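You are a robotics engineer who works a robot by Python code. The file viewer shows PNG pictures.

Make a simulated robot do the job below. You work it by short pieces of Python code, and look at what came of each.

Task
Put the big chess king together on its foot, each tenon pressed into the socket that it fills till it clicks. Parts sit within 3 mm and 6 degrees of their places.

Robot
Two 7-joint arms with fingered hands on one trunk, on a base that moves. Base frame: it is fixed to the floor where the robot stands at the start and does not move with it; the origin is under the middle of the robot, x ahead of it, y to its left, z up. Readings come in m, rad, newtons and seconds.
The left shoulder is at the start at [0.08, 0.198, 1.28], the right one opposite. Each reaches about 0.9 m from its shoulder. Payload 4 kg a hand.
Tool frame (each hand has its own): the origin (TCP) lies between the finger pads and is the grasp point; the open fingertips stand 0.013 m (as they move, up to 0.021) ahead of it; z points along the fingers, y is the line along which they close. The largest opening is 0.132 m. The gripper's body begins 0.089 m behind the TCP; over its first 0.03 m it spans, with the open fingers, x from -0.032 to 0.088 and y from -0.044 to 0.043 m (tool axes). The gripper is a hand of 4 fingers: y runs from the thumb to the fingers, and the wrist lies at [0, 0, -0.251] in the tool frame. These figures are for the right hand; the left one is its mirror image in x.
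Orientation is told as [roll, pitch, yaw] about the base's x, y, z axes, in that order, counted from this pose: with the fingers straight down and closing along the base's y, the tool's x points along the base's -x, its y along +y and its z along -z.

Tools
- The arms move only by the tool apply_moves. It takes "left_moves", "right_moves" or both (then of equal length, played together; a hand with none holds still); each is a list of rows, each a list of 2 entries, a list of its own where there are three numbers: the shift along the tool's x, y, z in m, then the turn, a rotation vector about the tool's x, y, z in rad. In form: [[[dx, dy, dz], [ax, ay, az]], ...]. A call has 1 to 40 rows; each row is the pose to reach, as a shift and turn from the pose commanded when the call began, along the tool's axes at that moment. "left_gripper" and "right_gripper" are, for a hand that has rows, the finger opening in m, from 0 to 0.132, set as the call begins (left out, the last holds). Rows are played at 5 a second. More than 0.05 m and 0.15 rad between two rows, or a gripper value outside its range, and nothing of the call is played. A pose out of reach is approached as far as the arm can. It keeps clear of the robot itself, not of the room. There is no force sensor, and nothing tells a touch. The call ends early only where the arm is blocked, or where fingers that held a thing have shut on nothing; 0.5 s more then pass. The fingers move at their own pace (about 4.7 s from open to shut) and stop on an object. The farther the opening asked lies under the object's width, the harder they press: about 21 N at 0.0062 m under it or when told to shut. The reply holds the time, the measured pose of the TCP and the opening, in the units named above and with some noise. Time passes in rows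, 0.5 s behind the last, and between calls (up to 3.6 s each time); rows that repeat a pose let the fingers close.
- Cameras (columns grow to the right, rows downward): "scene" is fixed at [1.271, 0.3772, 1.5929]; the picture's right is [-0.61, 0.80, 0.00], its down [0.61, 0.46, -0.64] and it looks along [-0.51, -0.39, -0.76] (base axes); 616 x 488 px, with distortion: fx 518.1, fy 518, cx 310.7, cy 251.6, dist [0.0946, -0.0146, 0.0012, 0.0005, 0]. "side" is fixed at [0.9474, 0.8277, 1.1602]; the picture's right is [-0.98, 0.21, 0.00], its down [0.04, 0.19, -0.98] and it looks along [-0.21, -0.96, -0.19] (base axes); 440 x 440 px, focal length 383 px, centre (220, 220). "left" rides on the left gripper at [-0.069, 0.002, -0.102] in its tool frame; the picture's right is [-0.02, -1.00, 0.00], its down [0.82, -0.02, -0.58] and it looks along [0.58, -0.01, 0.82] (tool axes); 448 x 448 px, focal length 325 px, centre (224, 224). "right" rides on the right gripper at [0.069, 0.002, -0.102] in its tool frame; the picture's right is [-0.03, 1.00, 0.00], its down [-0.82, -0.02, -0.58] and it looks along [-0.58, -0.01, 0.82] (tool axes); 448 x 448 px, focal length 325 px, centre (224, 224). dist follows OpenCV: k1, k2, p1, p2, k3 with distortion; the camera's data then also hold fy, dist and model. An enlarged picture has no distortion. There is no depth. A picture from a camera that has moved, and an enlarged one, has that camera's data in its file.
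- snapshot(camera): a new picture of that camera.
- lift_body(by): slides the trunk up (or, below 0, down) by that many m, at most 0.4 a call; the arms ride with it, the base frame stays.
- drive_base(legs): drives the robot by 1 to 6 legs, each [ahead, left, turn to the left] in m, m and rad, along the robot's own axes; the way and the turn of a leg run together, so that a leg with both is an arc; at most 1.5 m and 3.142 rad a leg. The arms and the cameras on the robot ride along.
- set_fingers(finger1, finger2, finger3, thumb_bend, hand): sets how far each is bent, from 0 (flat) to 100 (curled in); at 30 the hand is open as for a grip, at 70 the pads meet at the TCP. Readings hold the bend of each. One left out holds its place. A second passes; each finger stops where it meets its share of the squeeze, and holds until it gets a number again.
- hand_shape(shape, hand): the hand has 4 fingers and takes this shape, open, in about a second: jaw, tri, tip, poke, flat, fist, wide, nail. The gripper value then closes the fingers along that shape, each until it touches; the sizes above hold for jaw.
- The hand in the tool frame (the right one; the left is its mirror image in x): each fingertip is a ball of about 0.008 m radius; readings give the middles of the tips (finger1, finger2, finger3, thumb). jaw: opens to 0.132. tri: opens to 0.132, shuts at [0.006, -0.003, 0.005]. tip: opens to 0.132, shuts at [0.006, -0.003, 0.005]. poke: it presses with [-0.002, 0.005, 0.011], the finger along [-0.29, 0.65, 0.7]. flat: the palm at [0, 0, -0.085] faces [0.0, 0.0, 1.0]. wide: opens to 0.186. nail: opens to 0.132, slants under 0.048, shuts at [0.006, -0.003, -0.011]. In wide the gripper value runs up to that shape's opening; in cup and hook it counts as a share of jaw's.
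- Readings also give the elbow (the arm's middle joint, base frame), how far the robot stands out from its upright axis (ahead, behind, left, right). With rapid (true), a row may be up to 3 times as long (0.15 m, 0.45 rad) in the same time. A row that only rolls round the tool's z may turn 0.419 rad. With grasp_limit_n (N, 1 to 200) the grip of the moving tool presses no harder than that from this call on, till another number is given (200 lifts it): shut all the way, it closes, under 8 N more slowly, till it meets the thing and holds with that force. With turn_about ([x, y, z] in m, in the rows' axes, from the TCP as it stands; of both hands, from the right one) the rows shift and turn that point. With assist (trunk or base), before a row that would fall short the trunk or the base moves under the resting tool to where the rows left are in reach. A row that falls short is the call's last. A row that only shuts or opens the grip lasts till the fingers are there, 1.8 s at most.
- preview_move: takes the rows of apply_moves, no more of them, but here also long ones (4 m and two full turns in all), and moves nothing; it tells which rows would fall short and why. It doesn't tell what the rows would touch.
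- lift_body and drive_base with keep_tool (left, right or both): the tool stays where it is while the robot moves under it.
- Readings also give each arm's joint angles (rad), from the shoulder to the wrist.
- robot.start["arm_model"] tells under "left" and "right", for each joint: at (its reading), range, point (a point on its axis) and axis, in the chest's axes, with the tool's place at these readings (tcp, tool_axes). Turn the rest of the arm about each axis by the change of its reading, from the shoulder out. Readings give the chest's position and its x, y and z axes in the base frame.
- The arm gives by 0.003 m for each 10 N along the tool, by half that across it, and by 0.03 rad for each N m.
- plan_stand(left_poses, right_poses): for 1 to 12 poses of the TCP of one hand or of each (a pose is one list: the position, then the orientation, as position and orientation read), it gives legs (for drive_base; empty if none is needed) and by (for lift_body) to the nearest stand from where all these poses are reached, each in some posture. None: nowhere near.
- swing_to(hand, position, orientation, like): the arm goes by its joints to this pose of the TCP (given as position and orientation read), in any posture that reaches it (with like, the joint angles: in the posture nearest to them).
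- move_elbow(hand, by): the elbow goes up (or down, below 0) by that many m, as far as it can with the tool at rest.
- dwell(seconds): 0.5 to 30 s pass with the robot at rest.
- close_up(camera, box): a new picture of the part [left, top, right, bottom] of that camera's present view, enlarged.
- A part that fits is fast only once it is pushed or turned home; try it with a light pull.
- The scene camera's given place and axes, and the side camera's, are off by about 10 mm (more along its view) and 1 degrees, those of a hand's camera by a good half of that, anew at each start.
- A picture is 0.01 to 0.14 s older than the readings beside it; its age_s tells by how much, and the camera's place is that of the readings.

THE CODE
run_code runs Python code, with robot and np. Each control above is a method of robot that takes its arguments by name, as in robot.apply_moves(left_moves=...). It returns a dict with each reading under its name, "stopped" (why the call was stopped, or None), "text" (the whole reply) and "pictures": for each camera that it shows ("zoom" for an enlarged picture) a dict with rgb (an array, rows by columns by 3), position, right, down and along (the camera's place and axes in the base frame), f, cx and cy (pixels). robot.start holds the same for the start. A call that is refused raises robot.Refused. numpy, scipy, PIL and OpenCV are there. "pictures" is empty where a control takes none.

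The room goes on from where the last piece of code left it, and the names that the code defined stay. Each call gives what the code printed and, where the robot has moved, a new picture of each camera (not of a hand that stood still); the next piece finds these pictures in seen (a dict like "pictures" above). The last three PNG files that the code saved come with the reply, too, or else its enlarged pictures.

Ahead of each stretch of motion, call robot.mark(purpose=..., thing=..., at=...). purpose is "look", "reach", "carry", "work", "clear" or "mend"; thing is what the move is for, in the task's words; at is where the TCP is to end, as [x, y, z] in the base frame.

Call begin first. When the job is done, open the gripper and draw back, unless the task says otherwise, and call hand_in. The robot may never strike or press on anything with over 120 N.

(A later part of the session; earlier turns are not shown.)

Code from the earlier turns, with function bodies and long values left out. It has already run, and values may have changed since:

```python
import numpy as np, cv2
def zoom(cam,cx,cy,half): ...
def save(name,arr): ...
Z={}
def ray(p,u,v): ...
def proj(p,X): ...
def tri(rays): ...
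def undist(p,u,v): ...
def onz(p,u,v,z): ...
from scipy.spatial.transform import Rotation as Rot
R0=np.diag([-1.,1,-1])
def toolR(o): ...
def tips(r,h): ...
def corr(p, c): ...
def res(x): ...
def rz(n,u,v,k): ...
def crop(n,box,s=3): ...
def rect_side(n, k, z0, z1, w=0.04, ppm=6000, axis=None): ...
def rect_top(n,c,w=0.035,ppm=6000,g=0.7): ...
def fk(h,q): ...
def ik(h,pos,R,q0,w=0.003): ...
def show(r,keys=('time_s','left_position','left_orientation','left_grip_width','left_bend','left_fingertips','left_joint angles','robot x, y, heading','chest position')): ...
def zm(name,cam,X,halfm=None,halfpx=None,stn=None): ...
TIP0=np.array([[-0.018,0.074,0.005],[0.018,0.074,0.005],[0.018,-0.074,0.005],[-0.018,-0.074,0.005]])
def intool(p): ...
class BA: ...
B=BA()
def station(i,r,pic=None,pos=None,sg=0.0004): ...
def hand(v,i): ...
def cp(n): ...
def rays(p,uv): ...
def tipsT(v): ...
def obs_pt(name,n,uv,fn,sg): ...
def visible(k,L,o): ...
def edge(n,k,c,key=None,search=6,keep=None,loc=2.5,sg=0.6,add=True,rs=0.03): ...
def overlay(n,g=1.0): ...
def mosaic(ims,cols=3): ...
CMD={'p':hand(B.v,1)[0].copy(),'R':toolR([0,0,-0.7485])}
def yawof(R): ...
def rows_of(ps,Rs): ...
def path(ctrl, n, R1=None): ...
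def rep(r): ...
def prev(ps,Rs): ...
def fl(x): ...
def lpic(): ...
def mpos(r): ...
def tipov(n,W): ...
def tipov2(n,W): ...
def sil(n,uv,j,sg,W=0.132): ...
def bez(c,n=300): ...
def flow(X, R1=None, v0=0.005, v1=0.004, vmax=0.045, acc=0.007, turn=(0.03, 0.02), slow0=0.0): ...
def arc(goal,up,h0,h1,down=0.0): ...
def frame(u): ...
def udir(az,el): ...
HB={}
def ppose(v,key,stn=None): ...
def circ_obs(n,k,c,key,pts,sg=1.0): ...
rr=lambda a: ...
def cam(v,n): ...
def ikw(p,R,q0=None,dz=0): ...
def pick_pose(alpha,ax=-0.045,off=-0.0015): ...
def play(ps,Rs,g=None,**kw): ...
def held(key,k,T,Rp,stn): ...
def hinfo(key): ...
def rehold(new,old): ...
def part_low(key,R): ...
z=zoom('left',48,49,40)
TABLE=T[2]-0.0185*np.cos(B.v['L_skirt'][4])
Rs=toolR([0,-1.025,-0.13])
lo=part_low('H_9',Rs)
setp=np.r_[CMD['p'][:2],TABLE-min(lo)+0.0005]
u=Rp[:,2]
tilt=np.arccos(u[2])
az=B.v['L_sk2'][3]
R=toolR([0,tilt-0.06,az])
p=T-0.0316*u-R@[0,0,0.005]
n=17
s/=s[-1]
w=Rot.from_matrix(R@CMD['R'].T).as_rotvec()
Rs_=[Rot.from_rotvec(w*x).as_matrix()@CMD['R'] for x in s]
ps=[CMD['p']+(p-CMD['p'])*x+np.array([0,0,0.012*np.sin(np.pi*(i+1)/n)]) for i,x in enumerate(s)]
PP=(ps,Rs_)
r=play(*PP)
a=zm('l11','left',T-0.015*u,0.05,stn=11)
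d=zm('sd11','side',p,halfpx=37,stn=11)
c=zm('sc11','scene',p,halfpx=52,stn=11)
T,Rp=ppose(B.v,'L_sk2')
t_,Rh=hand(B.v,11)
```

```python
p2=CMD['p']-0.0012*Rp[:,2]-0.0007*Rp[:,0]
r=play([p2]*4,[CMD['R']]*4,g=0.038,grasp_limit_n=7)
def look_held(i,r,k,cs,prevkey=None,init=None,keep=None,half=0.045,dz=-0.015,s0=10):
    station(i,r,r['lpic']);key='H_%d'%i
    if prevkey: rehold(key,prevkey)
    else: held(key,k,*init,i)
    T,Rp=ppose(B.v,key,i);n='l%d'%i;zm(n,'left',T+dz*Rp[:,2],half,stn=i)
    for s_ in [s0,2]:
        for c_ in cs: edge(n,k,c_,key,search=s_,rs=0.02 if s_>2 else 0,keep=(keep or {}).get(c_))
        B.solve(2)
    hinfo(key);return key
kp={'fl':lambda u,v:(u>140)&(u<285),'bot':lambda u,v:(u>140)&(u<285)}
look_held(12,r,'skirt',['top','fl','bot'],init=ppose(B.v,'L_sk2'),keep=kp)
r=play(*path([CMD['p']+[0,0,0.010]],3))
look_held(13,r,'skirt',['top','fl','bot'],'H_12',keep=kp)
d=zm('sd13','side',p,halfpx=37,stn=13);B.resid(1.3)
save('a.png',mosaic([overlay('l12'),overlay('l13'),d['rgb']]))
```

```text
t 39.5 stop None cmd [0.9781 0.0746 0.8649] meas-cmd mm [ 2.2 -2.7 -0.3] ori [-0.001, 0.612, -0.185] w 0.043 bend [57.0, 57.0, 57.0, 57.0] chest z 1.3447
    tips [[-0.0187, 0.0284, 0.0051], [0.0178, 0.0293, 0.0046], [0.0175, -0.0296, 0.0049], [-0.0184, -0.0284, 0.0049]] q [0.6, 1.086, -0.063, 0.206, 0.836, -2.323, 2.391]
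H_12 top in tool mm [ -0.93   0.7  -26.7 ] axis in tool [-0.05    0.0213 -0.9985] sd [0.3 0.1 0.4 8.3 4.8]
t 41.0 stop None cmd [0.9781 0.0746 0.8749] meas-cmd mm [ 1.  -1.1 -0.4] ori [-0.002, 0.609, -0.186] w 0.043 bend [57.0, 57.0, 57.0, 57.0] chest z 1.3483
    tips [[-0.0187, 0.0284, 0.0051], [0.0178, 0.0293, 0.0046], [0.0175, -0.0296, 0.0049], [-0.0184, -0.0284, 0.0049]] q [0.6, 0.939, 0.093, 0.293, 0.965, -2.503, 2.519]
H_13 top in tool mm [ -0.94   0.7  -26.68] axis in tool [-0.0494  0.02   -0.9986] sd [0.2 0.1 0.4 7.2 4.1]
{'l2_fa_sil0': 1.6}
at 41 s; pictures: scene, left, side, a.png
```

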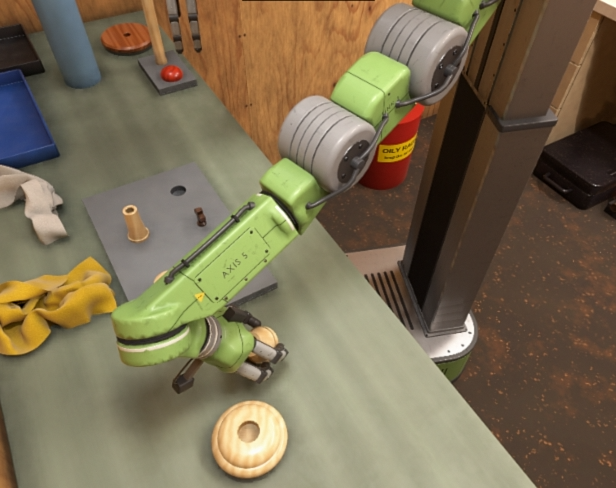

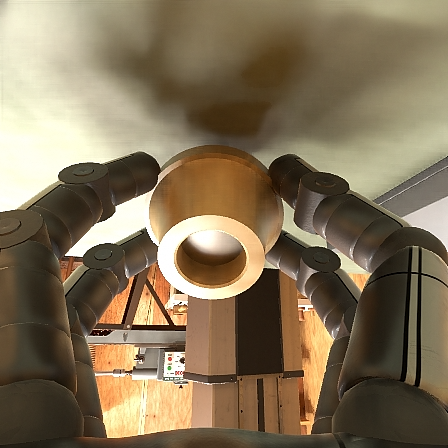

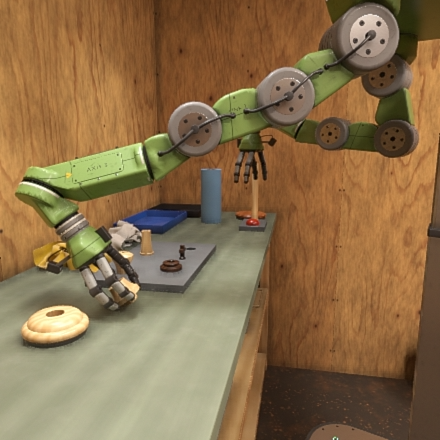

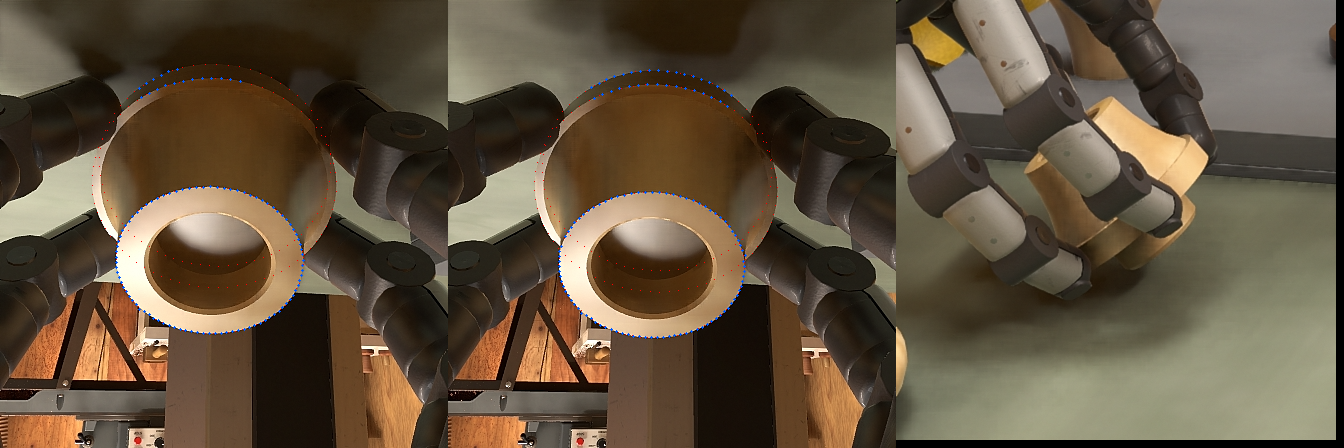

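```python
CMD['R']=hand(B.v,13)[1].copy();CMD['p']=CMD['p']+[0.001,-0.001,-0.0002]
HGT={'skirt':0.0359,'stem':0.0682,'collar':0.0228,'head':0.0511,'cross':0.0386};TEN=0.0123
def place_pose(key,k,seat,yaw,gap):
    # TCP pose that holds the part upright with its shoulder 'gap' above the seat
    h=B.v[key];u=(HB.get(key,R0)@Rot.from_rotvec([h[3],h[4],0]).as_matrix())[:,2]
    R=toolR([0,0,yaw]);uw=R@u;ax=np.cross(uw,[0,0,1.]);R=Rot.from_rotvec(ax/max(np.linalg.norm(ax),1e-9)*np.arccos(np.clip(uw[2],-1,1))).as_matrix()@R
    return np.array(seat)+[0,0,HGT[k]+gap]-R@h[:3],R
F=B.v['P_foot'];goal,R=place_pose('H_13','skirt',F,-0.1,TEN+0.006)
pp=flow(arc(goal,0.005,0.945,0.95,0.008),R,vmax=0.025,acc=0.005,v1=0.002,turn=(0.005,0.03));print(np.round(pp[0],3));prev(*pp)
robot.mark(purpose='carry',thing='the skirt, to the socket in the foot',at=fl(place_pose('H_13','skirt',F,-0.1,0)[0]))
r=play(*pp)
look_held(14,r,'skirt',['top','fl','bot'],'H_13',keep=kp)
a=zm('l14f','left',F,0.062,stn=14);d=zm('sd14','side',F+[0,0,0.015],halfpx=40,stn=14);c=zm('sc14','scene',F+[0,0,0.015],halfpx=55,stn=14)
save('a.png',mosaic([overlay('l14'),a['rgb'],d['rgb'],c['rgb']],2))
```

```text
[[0.979 0.074 0.879]
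 [0.98  0.074 0.888]
 [0.984 0.077 0.901]
 [0.993 0.083 0.914]
 [1.009 0.094 0.926]
 [1.027 0.106 0.933]
 [1.046 0.118 0.936]
 [1.064 0.131 0.936]
 [1.081 0.142 0.931]
 [1.091 0.149 0.924]
 [1.095 0.151 0.914]
 [1.095 0.151 0.908]
 [1.095 0.151 0.906]]
preview: every row is in reach
left fingertips at the last pose, as now bent (base frame): [[1.115, 0.178, 0.903], [1.079, 0.181, 0.901], [1.074, 0.122, 0.899], [1.111, 0.12, 0.901]]
t 44.6 stop None cmd [1.0947 0.1512 0.9058] meas-cmd mm [-0.6  0.1  0.8] ori [0.019, -0.043, -0.099] w 0.0432 bend [57.0, 57.0, 57.0, 57.0] chest z 1.3483
    tips [[-0.018, 0.0291, 0.005], [0.0183, 0.0298, 0.0053], [0.0179, -0.029, 0.005], [-0.0185, -0.0277, 0.0045]] q [0.775, 0.442, 0.6, 0.705, 0.703, -2.1, 2.162]
H_14 top in tool mm [ -1.32   1.65 -26.57] axis in tool [-0.0587  0.0373 -0.9976] sd [0.2 0.1 0.4 7.3 4.1]
at 45 s; pictures: scene, left, side, a.png
```

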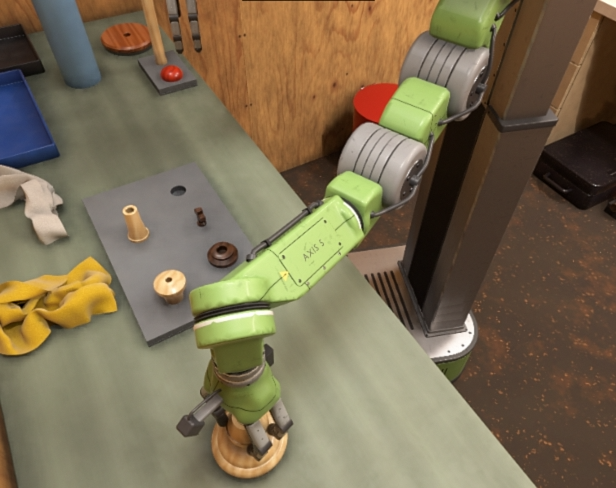

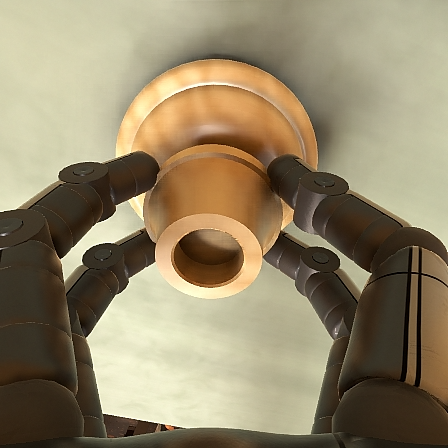

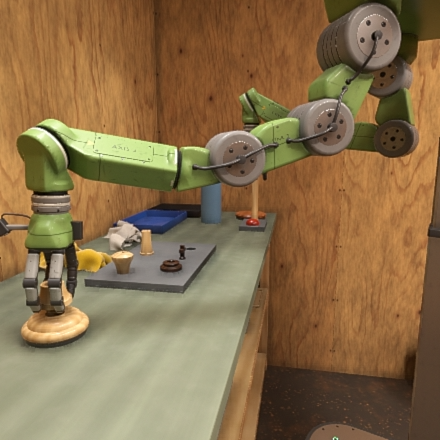

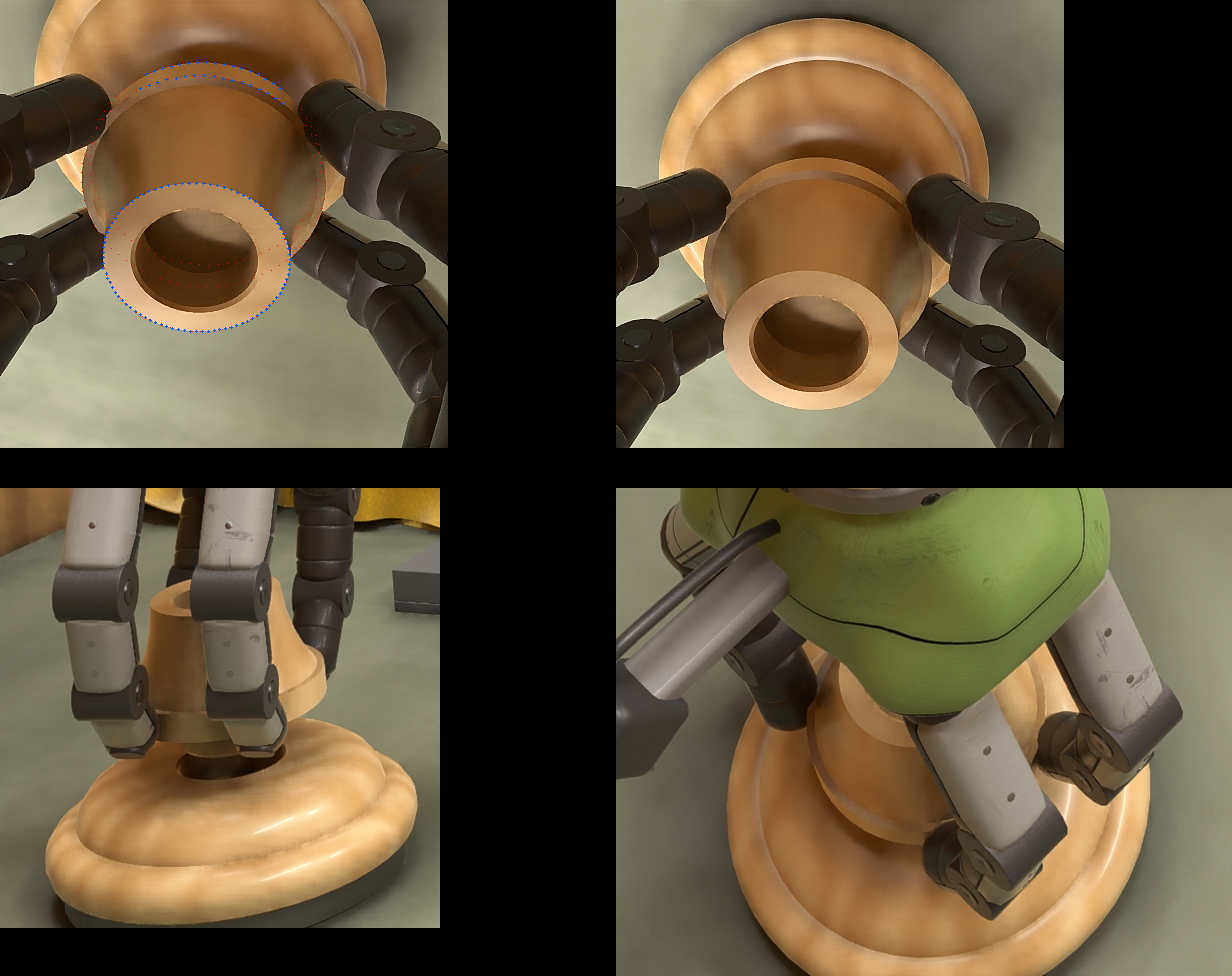

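```python
edge('l14f','foot','cr',search=5,rs=0,keep=lambda u,v:v<160)
edge('l14','skirt','fl','H_14',search=2,rs=0,keep=lambda u,v:((u>135)&(u<290))|((v>150)&(v<215)))
edge('sc14','skirt','fl','H_14',search=5,rs=0,keep=lambda u,v:(v>235)&(u<315))
edge('sd14','skirt','fl','H_14',search=4,rs=0,keep=lambda u,v:((u>165)&(u<205))|(u>285))
edge('sd14','skirt','bot','H_14',search=4,rs=0,keep=lambda u,v:((u>165)&(u<225))|(u>292))
B.solve(3);B.resid(1.2);B.rep('stn14','P_foot');hinfo('H_14')
def misalign(key,i,k,seat):
    T,Rp=ppose(B.v,key,i);e=T-(HGT[k]+TEN)*Rp[:,2]-seat;print('tenon end - seat mm',(1000*e).round(2),'shoulder gap mm',round(1000*(e[2]+TEN),2),'axis',Rp[:,2].round(4));return e
misalign('H_14',14,'skirt',B.v['P_foot'])
save('a.png',mosaic([overlay(n) for n in ['l14','l14f','sd14','sc14']],2))
```

```text
{'sd_a|stem|top': 1.2, 'l2_fa_sil0': 1.6, 'sd14|skirt|fl': 1.5}
P_foot [1.0943 0.1514 0.8784] +- [0.3 0.3 0.4]
stn14 [ 0.0002  0.0001 -0.      0.     -0.0001  0.    ] +- [0.3 0.2 0.3 0.7 0.7 0.7]
H_14 top in tool mm [ -1.32   1.64 -26.58] axis in tool [-0.0584  0.0378 -0.9976] sd [0.2 0.1 0.3 3.6 3.6]
tenon end - seat mm [-0.45  0.25  6.63] shoulder gap mm 18.93 axis [0.0166 0.0166 0.9997]
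at 45 s; pictures: a.png
```

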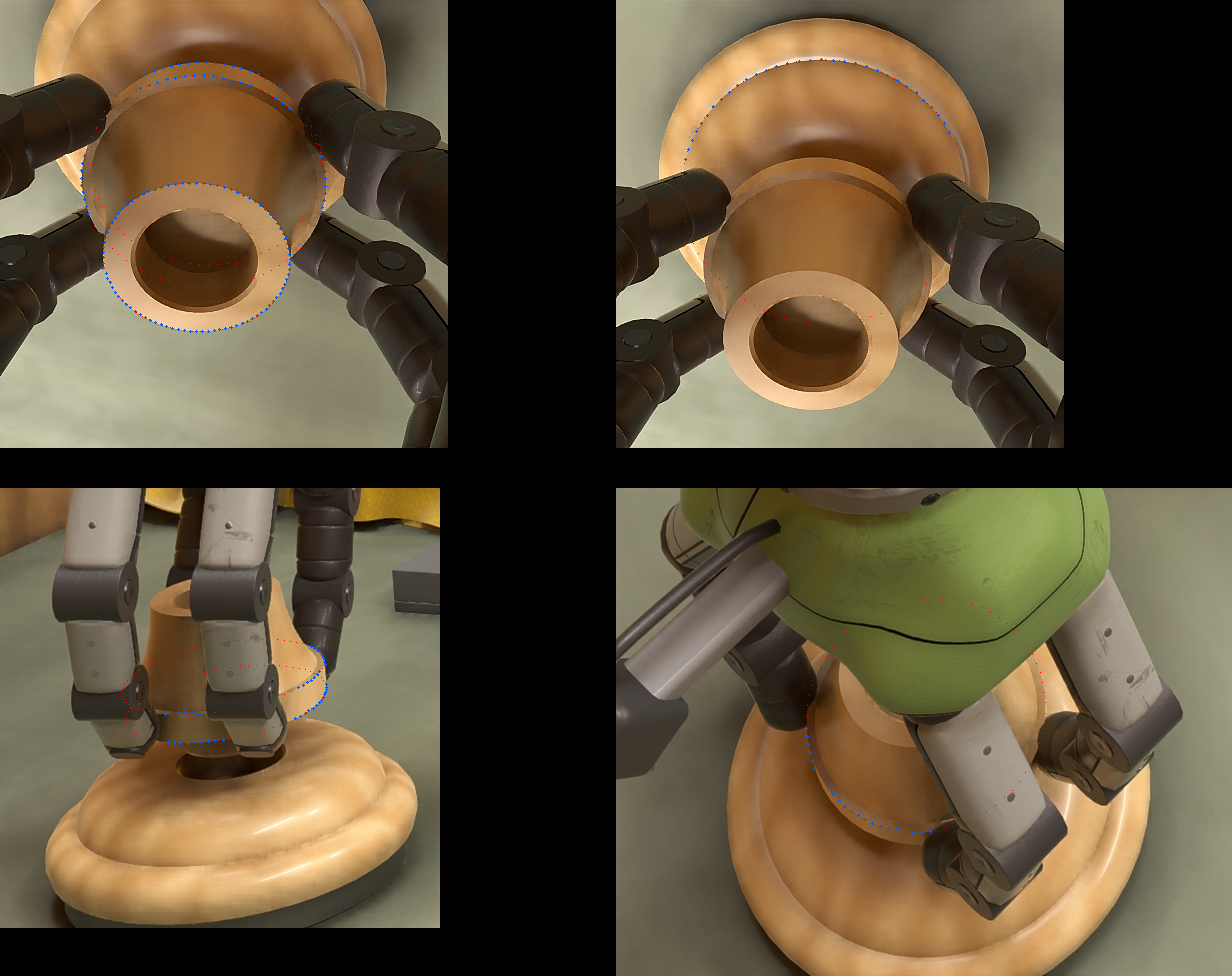

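```python
F=B.v['P_foot'].copy()
def sync(i,w=0.6):
    t_,Rh=hand(B.v,i);CMD['p']=CMD['p']+w*(t_-CMD['p']);CMD['R']=Rot.from_rotvec(w*Rot.from_matrix(Rh@CMD['R'].T).as_rotvec()).as_matrix()@CMD['R']
sync(14,0.6)
pr=[place_pose('H_14','skirt',F,-0.1,g) for g in [0.017,0.0145,0.012,0.009,0.006,0.004]]
r=play([a for a,b in pr],[b for a,b in pr])
kp={'fl':lambda u,v:((u>135)&(u<290))|((v>150)&(v<215)),'bot':lambda u,v:(u>140)&(u<285)}
look_held(15,r,'skirt',['top','fl','bot'],'H_14',keep=kp)
a=zm('l15f','left',F,0.062,stn=15);d=zm('sd15','side',F+[0,0,0.015],halfpx=40,stn=15)
edge('l15f','foot','cr',search=5,rs=0,keep=lambda u,v:v<125);B.solve(2)
misalign('H_15',15,'skirt',B.v['P_foot'])
save('a.png',mosaic([overlay('l15'),overlay('l15f'),d['rgb']]))
```

```text
t 46.3 stop None cmd [1.0944 0.1507 0.8917] meas-cmd mm [ 0.8 -0.4  1.6] ori [0.036, -0.06, -0.098] w 0.0436 bend [57.0, 57.0, 58.0, 57.0] chest z 1.3461
    tips [[-0.0179, 0.0296, 0.0053], [0.0183, 0.0298, 0.0053], [0.0179, -0.029, 0.005], [-0.0176, -0.028, 0.0045]] q [0.766, 0.429, 0.574, 0.721, 0.654, -2.04, 2.136]
H_15 top in tool mm [ -1.08   2.11 -26.74] axis in tool [-0.0543  0.0413 -0.9977] sd [0.2 0.1 0.4 4.1 4. ]
tenon end - seat mm [ 0.03 -0.29 -6.48] shoulder gap mm 5.82 axis [-0.0063  0.0069  1.    ]
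at 46 s; pictures: scene, left, side, a.png
```

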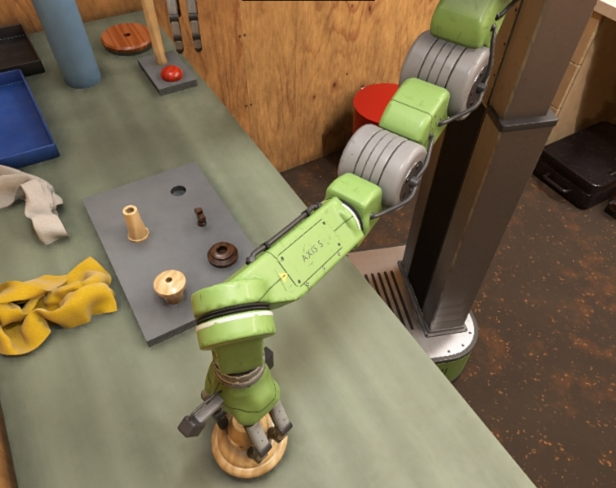

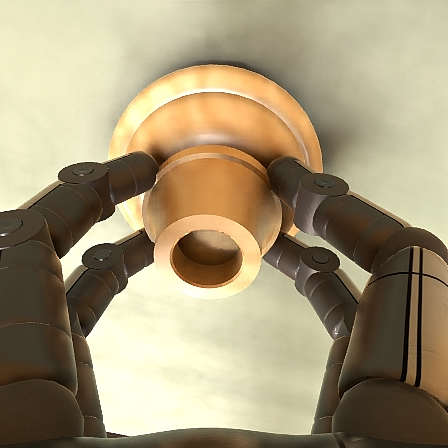

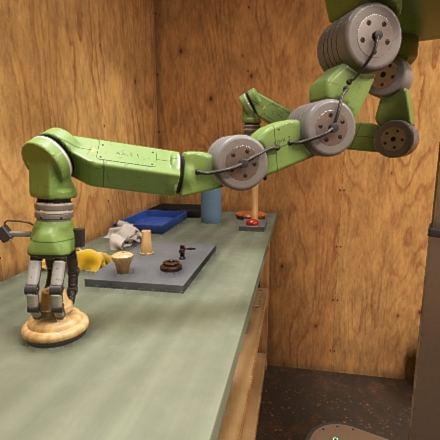

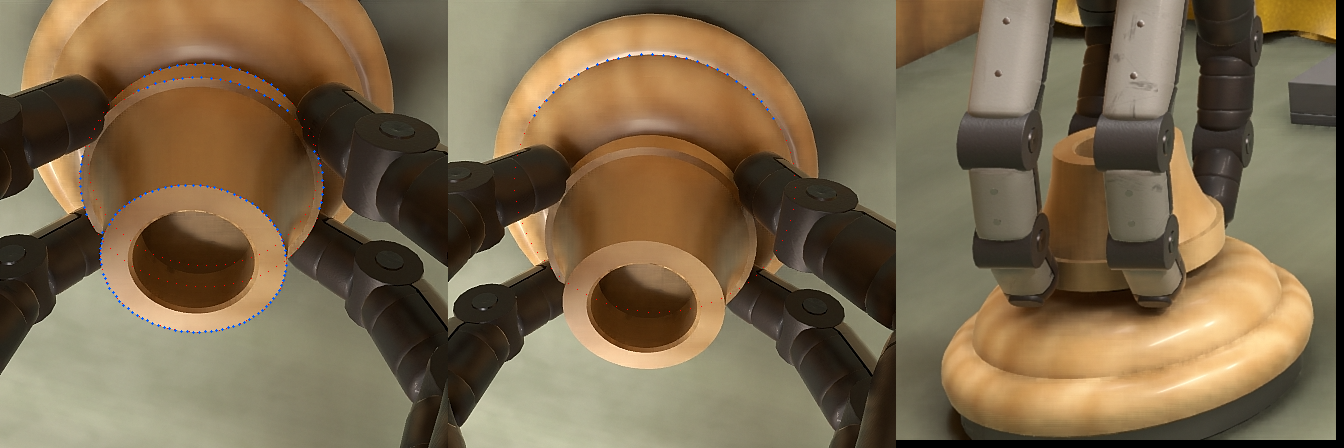

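```python
p0=CMD['p'].copy()
robot.mark(purpose='work',thing="the skirt's tenon, pressed into the foot's socket",at=fl(p0-[0,0,0.004]))
r=play([p0-[0,0,d] for d in [0.001,0.003,0.005,0.007,0.008]],[CMD['R']]*5,g=0.036,grasp_limit_n=16)
look_held(16,r,'skirt',['top','fl','bot'],'H_15',keep=kp)
a=zm('l16f','left',F,0.062,stn=16);d=zm('sd16','side',F+[0,0,0.015],halfpx=40,stn=16)
edge('l16f','foot','cr',search=5,rs=0,keep=lambda u,v:v<110);B.solve(2)
misalign('H_16',16,'skirt',B.v['P_foot'])
save('a.png',mosaic([overlay('l16'),overlay('l16f'),d['rgb']]))
```

```text
t 47.8 stop None cmd [1.0944 0.1507 0.8837] meas-cmd mm [ 0.4 -0.7  9.1] ori [0.031, -0.064, -0.097] w 0.0425 bend [58.0, 58.0, 58.0, 58.0] chest z 1.3468
    tips [[-0.0174, 0.0285, 0.0046], [0.018, 0.028, 0.0035], [0.0184, -0.028, 0.0044], [-0.0193, -0.0261, 0.0043]] q [0.77, 0.442, 0.562, 0.71, 0.653, -2.021, 2.124]
H_16 top in tool mm [ -1.32   1.71 -27.28] axis in tool [-0.0623  0.0313 -0.9976] sd [0.2 0.1 0.4 4.2 4. ]
tenon end - seat mm [-0.05 -0.43 -6.36] shoulder gap mm 5.94 axis [-0.0022  0.0013  1.    ]
at 48 s; pictures: scene, side, a.png
```

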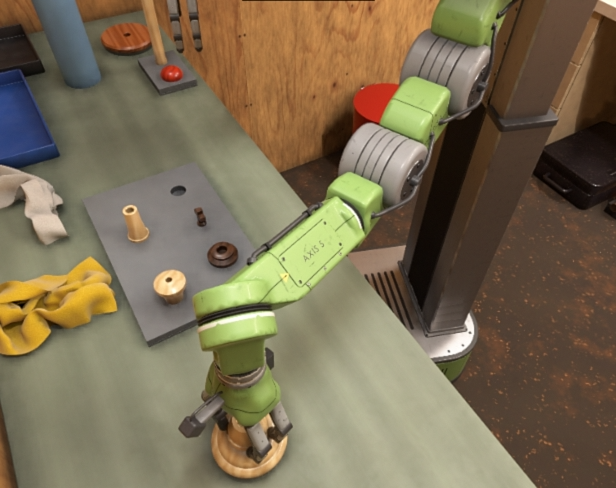

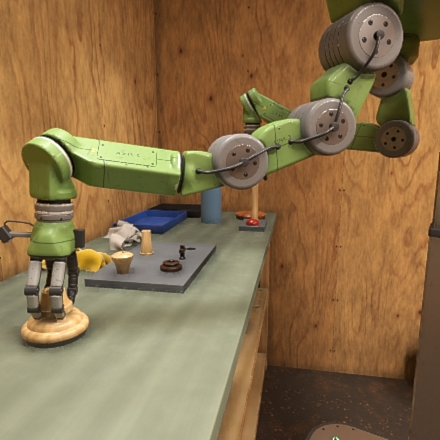

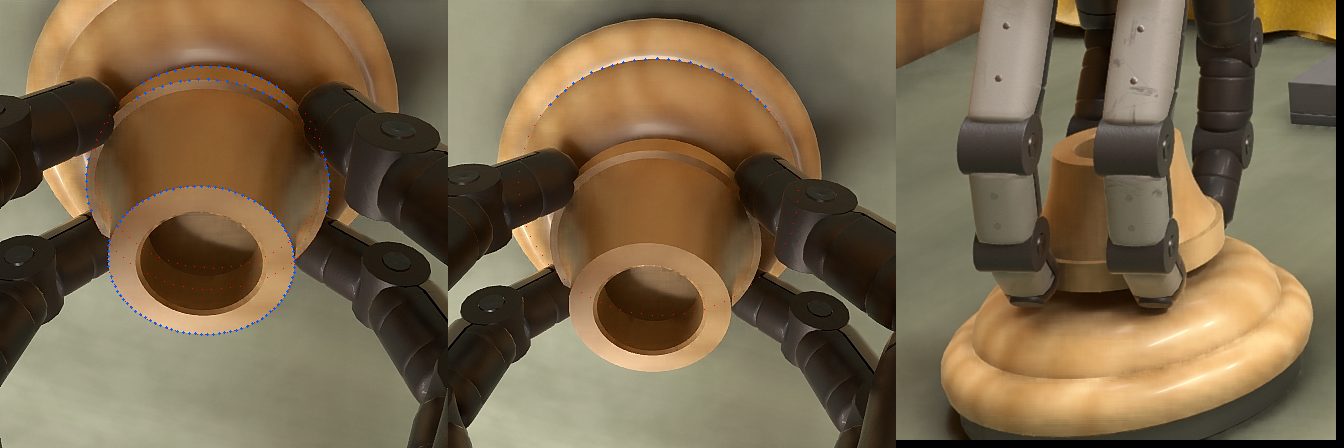

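```python
t_,Rh=hand(B.v,16);Rv=toolR([0,0,-0.1])
up=np.r_[F[:2],F[2]+0.0059+0.0359-0.0185+0.005]
w=Rot.from_matrix(Rv@CMD['R'].T).as_rotvec();mid=np.r_[CMD['p'][:2],t_[2]]
ps=[CMD['p']+[0,0,0.005],mid,mid+(up-mid)*0.3,mid+(up-mid)*0.75,up];Rs_=[Rot.from_rotvec(w*x).as_matrix()@CMD['R'] for x in [0,0,0.3,0.75,1]]
r=play(ps,Rs_,g=0.053)
station(17,r,r['lpic'])
def look_world(i,k,cs,T0,keep=None,side=True,skeep=None,half=0.045,dz=-0.015,s0=12,scs=None):
    key='W_%d'%i;B.add(key,np.r_[T0,0,0],[.003,.003,.005,.05,.05]);n='l%d'%i;zm(n,'left',np.array(T0)+[0,0,dz],half,stn=i)
    for s_ in [s0,2]:
        for c_ in cs: edge(n,k,c_,key,search=s_,rs=0.04 if s_>2 else 0,keep=(keep or {}).get(c_))
        B.solve(2)
    B.rep(key);return key
look_world(17,'skirt',['top'],F+[0,0,0.0359+0.004],s0=16)
d=zm('sd17','side',F+[0,0,0.015],halfpx=40,stn=17)
print('gap mm',1000*(B.v['W_17'][2]-B.v['P_foot'][2]-0.0359))
save('a.png',mosaic([overlay('l17'),Z['sd16']['rgb'],d['rgb']]))
```

```text
t 49.2 stop None cmd [1.0943 0.1514 0.9067] meas-cmd mm [ 0.5 -1.3  0.2] ori [0.004, -0.003, -0.102] w 0.0526 bend [54.0, 54.0, 55.0, 54.0] chest z 1.3473
    tips [[-0.0179, 0.0346, 0.0045], [0.0183, 0.0343, 0.0056], [0.0183, -0.033, 0.0056], [-0.0188, -0.0344, 0.0051]] q [0.778, 0.497, 0.579, 0.634, 0.721, -2.11, 2.162]
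W_17 [ 1.0946  0.1505  0.9167 -0.0021 -0.0029] +- [0.5 0.4 0.7 9.7 9.9]
gap mm 2.5308716300147944
at 49 s; pictures: scene, left, side, a.png
```

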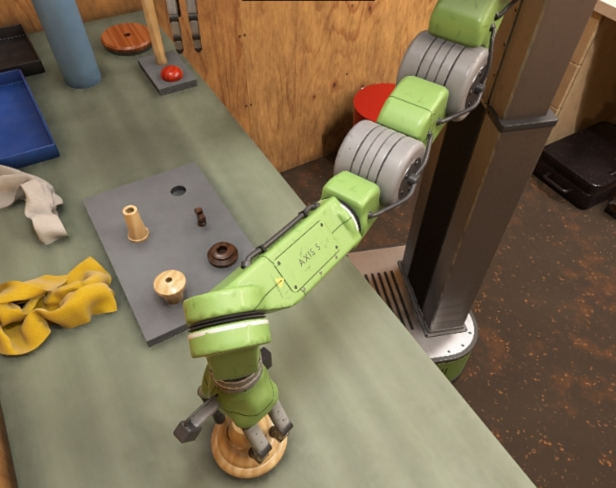

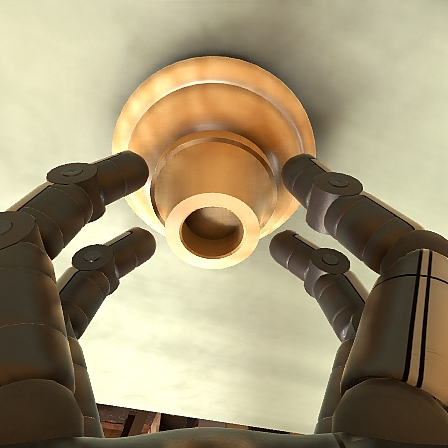

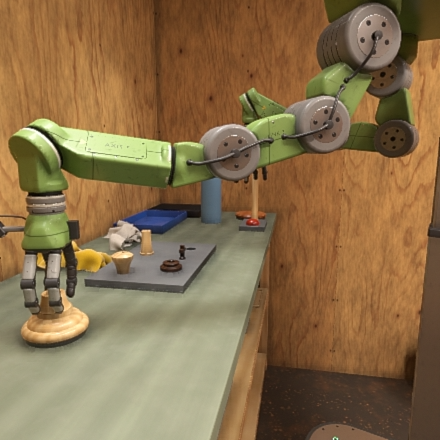

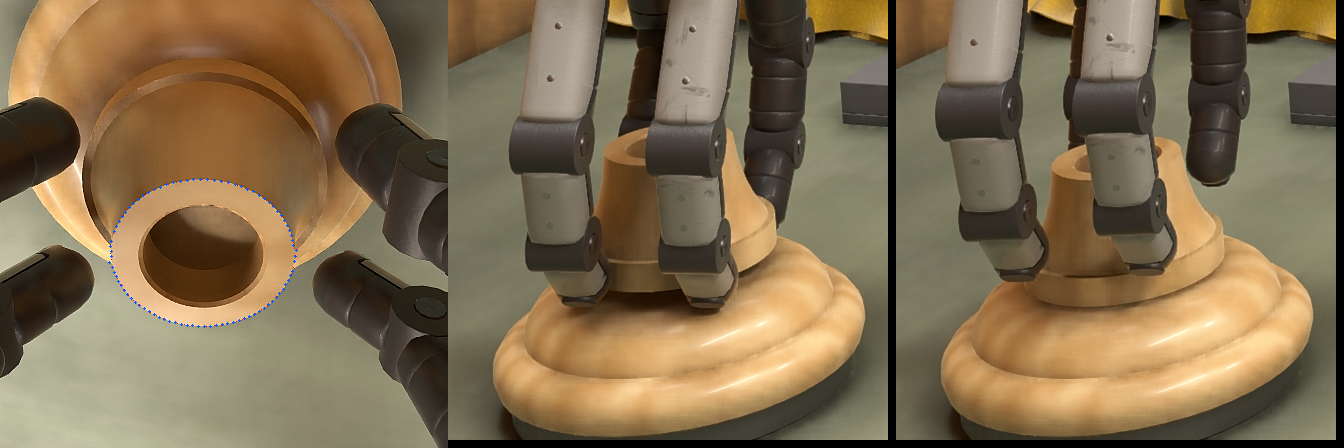

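```python
sync(17,0.5)
Tn=B.v['W_17'][:3];p0=np.r_[(Tn[:2]+B.v['P_foot'][:2])/2,Tn[2]-0.0165+0.005];Rv=toolR([0,0,-0.1])
r=play([p0]*5+[p0-[0,0,d] for d in [0.002,0.004,0.006,0.008,0.0095]],[Rv]*10,g=0.020,grasp_limit_n=12)
station(18,r,r['lpic']);look_world(18,'skirt',['top'],B.v['P_foot']+[0,0,0.0359+0.001],s0=12)
d=zm('sd18','side',F+[0,0,0.015],halfpx=40,stn=18)
print('gap mm',1000*(B.v['W_18'][2]-B.v['P_foot'][2]-0.0359))
save('a.png',mosaic([overlay('l18'),Z['sd17']['rgb'],d['rgb']]))
```

```text
t 51.4 stop None cmd [1.0946 0.151  0.8957] meas-cmd mm [ 0.3  0.2 10.1] ori [0.002, -0.001, -0.1] w 0.0288 bend [63.0, 63.0, 62.0, 62.0] chest z 1.3466
    tips [[-0.0182, 0.021, 0.0037], [0.0173, 0.021, 0.0041], [0.0174, -0.0216, 0.0046], [-0.0186, -0.0192, 0.0043]] q [0.78, 0.524, 0.555, 0.616, 0.71, -2.089, 2.15]
W_18 [ 1.0946  0.1511  0.9153 -0.0015 -0.0028] +- [0.5 0.4 0.7 9.6 9.8]
gap mm 1.0697098989618654
at 51 s; pictures: scene, left, side, a.png
```

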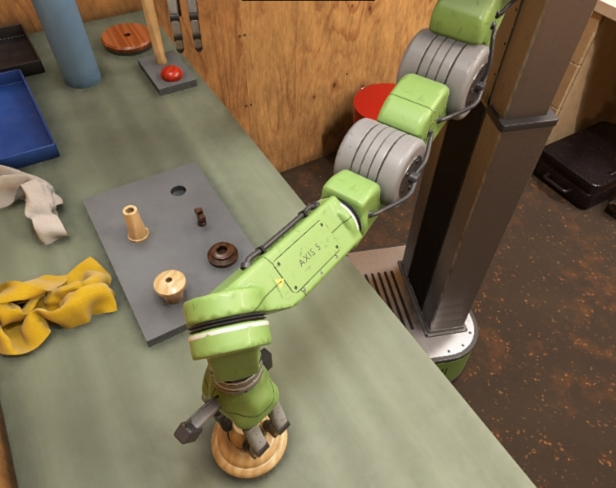

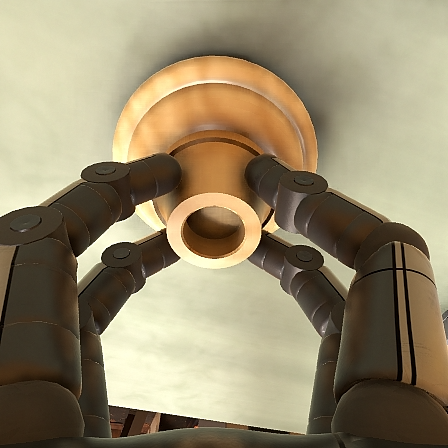

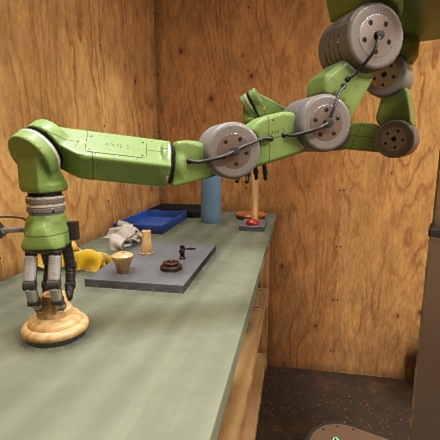

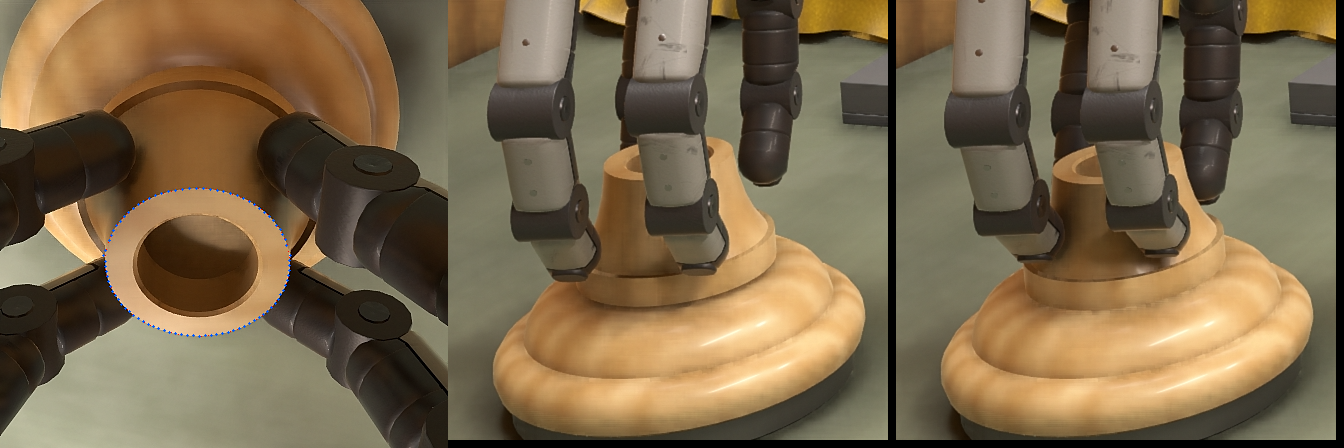

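```python
def sidez(name,X,stn=None): return zm(name,'side',X,halfpx=37,stn=stn)
def shift(a,b,box):
    # sub-pixel shift of a patch from picture a to picture b
    A=cv2.cvtColor(Z[a]['rgb'],cv2.COLOR_RGB2GRAY).astype(np.float32);Bm=cv2.cvtColor(Z[b]['rgb'],cv2.COLOR_RGB2GRAY).astype(np.float32);k=4
    A=cv2.resize(A,None,fx=k,fy=k,interpolation=cv2.INTER_CUBIC);Bm=cv2.resize(Bm,None,fx=k,fy=k,interpolation=cv2.INTER_CUBIC)
    x0,y0,x1,y1=[k*v for v in box];mx,my=3*k,12*k;m=cv2.matchTemplate(Bm[y0-my:y1+my,x0-mx:x1+mx],A[y0:y1,x0:x1],cv2.TM_CCOEFF_NORMED);j,i=np.unravel_index(m.argmax(),m.shape)
    return (i-mx)/k,(j-my)/k,round(float(m.max()),3)
print('press: skirt',shift('sd17','sd18',[158,150,194,192]),'foot',shift('sd17','sd18',[300,330,420,410]))
pa=hand(B.v,18)[0];pc=CMD['p'].copy()
robot.mark(purpose='work',thing='the skirt, a light pull to check that it holds',at=fl(np.r_[pc[:2],pa[2]+0.003]))
r=play([np.r_[pc[:2],z] for z in [pc[2]+0.004,pa[2]-0.002,pa[2]+0.001,pa[2]+0.003]],[Rv]*4)
station(19,r,r['lpic']);look_world(19,'skirt',['top'],B.v['P_foot']+[0,0,0.0359+0.001],s0=12)
d=zm('sd19','side',F+[0,0,0.015],halfpx=40,stn=19)
print('gap mm',1000*(B.v['W_19'][2]-B.v['P_foot'][2]-0.0359))
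print('pull: skirt',shift('sd18','sd19',[158,150,194,192]),'foot',shift('sd18','sd19',[300,330,420,410]),'hand',shift('sd18','sd19',[205,20,265,100]))
save('a.png',mosaic([crop(n,[90,120,360,340],2.2) for n in ['sd17','sd18','sd19']]))
```

```text
press: skirt (np.float64(3.0), np.float64(4.5), 0.856) foot (np.float64(0.0), np.float64(0.0), 1.0)
t 52.7 stop None cmd [1.0946 0.151  0.9088] meas-cmd mm [-1.   0.8 -0.7] ori [-0.002, 0.005, -0.1] w 0.0267 bend [63.0, 63.0, 63.0, 62.0] chest z 1.3468
    tips [[-0.0183, 0.0201, 0.0041], [0.0177, 0.0206, 0.0055], [0.0187, -0.0194, 0.0037], [-0.0186, -0.0192, 0.0043]] q [0.782, 0.501, 0.59, 0.62, 0.731, -2.119, 2.168]
W_19 [ 1.0936  0.152   0.9156 -0.003  -0.0037] +- [0.5 0.4 0.7 9.7 9.8]
gap mm 1.357457583608654
pull: skirt (np.float64(0.25), np.float64(-0.25), 0.986) foot (np.float64(0.0), np.float64(0.0), 1.0) hand (np.float64(-0.25), np.float64(-6.75), 0.991)
at 53 s; pictures: scene, side, a.png
```

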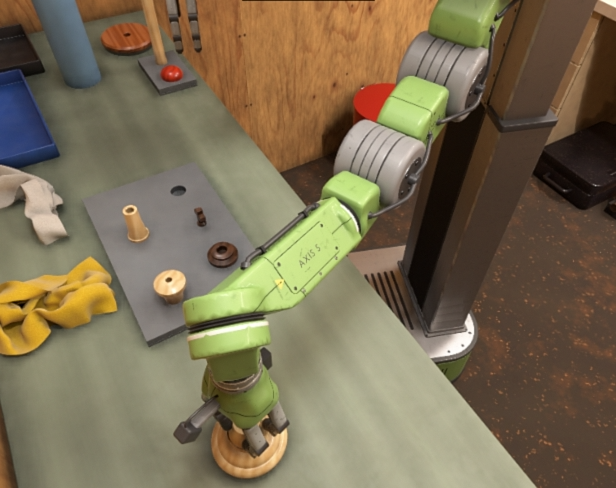

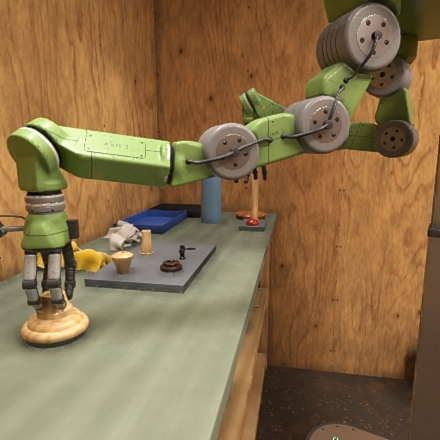

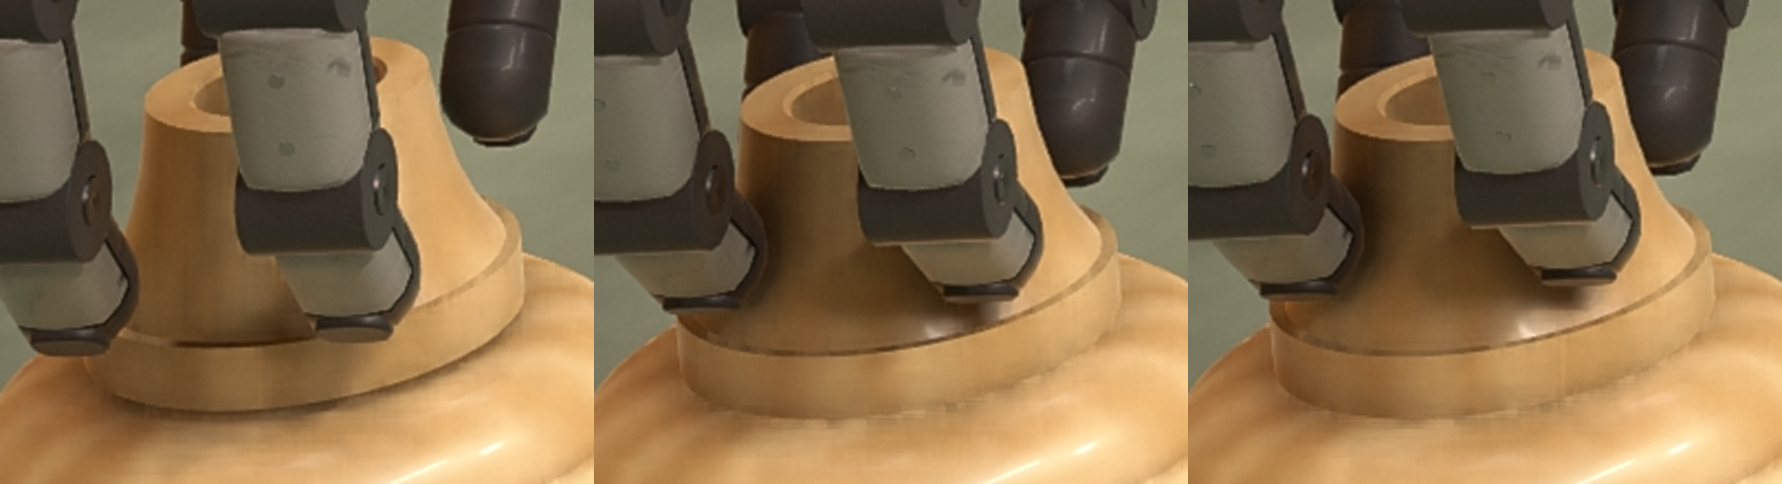

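```python
B.add('P_skirt2',B.v['P_foot']+[0,0,0.0362],0.003)
B.f['stack1']=lambda v:(v['P_skirt2']-v['P_foot']-[0,0,0.0361])/[0.0002,0.0002,0.0003]
T=B.v['P_stem'];Rg=toolR([0,0,-0.75]);PIN=np.array([-0.0183,0.0003,0.005])
g=T-[0,0,0.017]-Rg@PIN
robot.mark(purpose='clear',thing='the skirt',at=fl(CMD['p']+[0,0,0.03]))
pp=flow(arc(g+[0,0,0.007],0.025,1.0,1.01,0.025),Rg,v0=0.002,v1=0.002,acc=0.008,turn=(0.03,0.04))
ps=[CMD['p'].copy()]+pp[0];Rs_=[CMD['R']]+pp[1];print(np.round(ps,3));prev(ps,Rs_)
robot.mark(purpose='reach',thing='the stem of the chess king',at=fl(g))
r=play(ps,Rs_,g=0.044)
station(20,r,r['lpic'])
zm('l20','left',T-[0,0,0.03],0.045,stn=20)
for s_ in [12,2]:
    for c_ in ['top','fl']: edge('l20','stem',c_,search=s_,rs=0.02 if s_>2 else 0)
    B.solve(2)
F=B.v['P_foot'].copy()
zm('sd20','side',F+[0,0,0.015],halfpx=40);zm('sc20','scene',F+[0,0,0.015],halfpx=55)
for s_ in [4,1]:
    for n in ['sd20','sc20']:
        for c_ in ['top','fl']: edge(n,'skirt',c_,'P_skirt2',search=s_,rs=0)
    B.solve(2)
B.resid(1.3);B.rep('P_','stn20')
t_,Rh=hand(B.v,20);print('stem top in tool',(1000*Rh.T@(B.v['P_stem']-t_)).round(2),'est-cmd',(1000*(t_-CMD['p'])).round(2))
save('a.png',mosaic([overlay(n) for n in ['l20','sd20','sc20']]))
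```

```text
[[ 1.095  0.151  0.909]
 [ 1.095  0.151  0.911]
 [ 1.095  0.151  0.921]
 [ 1.094  0.15   0.938]
 [ 1.087  0.134  0.956]
 [ 1.075  0.105  0.968]
 [ 1.058  0.068  0.977]
 [ 1.041  0.028  0.983]
 [ 1.023 -0.012  0.987]
 [ 1.006 -0.053  0.989]
 [ 0.988 -0.093  0.989]
 [ 0.97  -0.134  0.988]
 [ 0.952 -0.174  0.984]
 [ 0.936 -0.211  0.977]
 [ 0.923 -0.241  0.967]
 [ 0.916 -0.258  0.951]
 [ 0.915 -0.259  0.933]
 [ 0.915 -0.259  0.923]
 [ 0.915 -0.259  0.921]]
preview: every row is in reach
left fingertips at the last pose, as now bent (base frame): [[0.943, -0.257, 0.916], [0.916, -0.232, 0.916], [0.89, -0.261, 0.918], [0.917, -0.286, 0.918]]
t 58.2 stop None cmd [ 0.9154 -0.2586  0.9213] meas-cmd mm [0.8 1.2 0.2] ori [0.002, -0.001, -0.749] w 0.0427 bend [57.0, 56.0, 57.0, 57.0] chest z 1.3425
    tips [[-0.0177, 0.0293, 0.0061], [0.0179, 0.0301, 0.0063], [0.018, -0.0293, 0.0049], [-0.0194, -0.0303, 0.0052]] q [-0.058, 0.389, 0.81, 0.541, 0.749, -2.157, 2.379]
{'l2_fa_sil0': 1.6, 'sd14|skirt|fl': 1.5}
P_skirt [ 0.7967 -0.302   0.8942] +- [0.2 0.2 0.4]
P_stem [ 0.9291 -0.2706  0.9263] +- [0.2 0.2 0.4]
P_collar [ 0.873  -0.1065  0.8811] +- [0.2 0.2 0.4]
P_head [ 0.9899 -0.1119  0.9093] +- [0.2 0.2 0.7]
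P_cross [ 0.8343 -0.1989  0.8968] +- [0.4 0.3 0.5]
P_foot [1.0945 0.1515 0.8784] +- [0.3 0.2 0.4]
P_skirt2 [1.0947 0.1514 0.9146] +- [0.3 0.2 0.4]
stn20 [-0.0007 -0.0007  0.0002 -0.     -0.     -0.0001] +- [0.2 0.2 0.3 0.7 0.7 0.7]
stem top in tool [-18.45   0.28  -4.55] est-cmd [0.07 0.34 0.38]
at 58 s; pictures: scene, left, side, a.png
```

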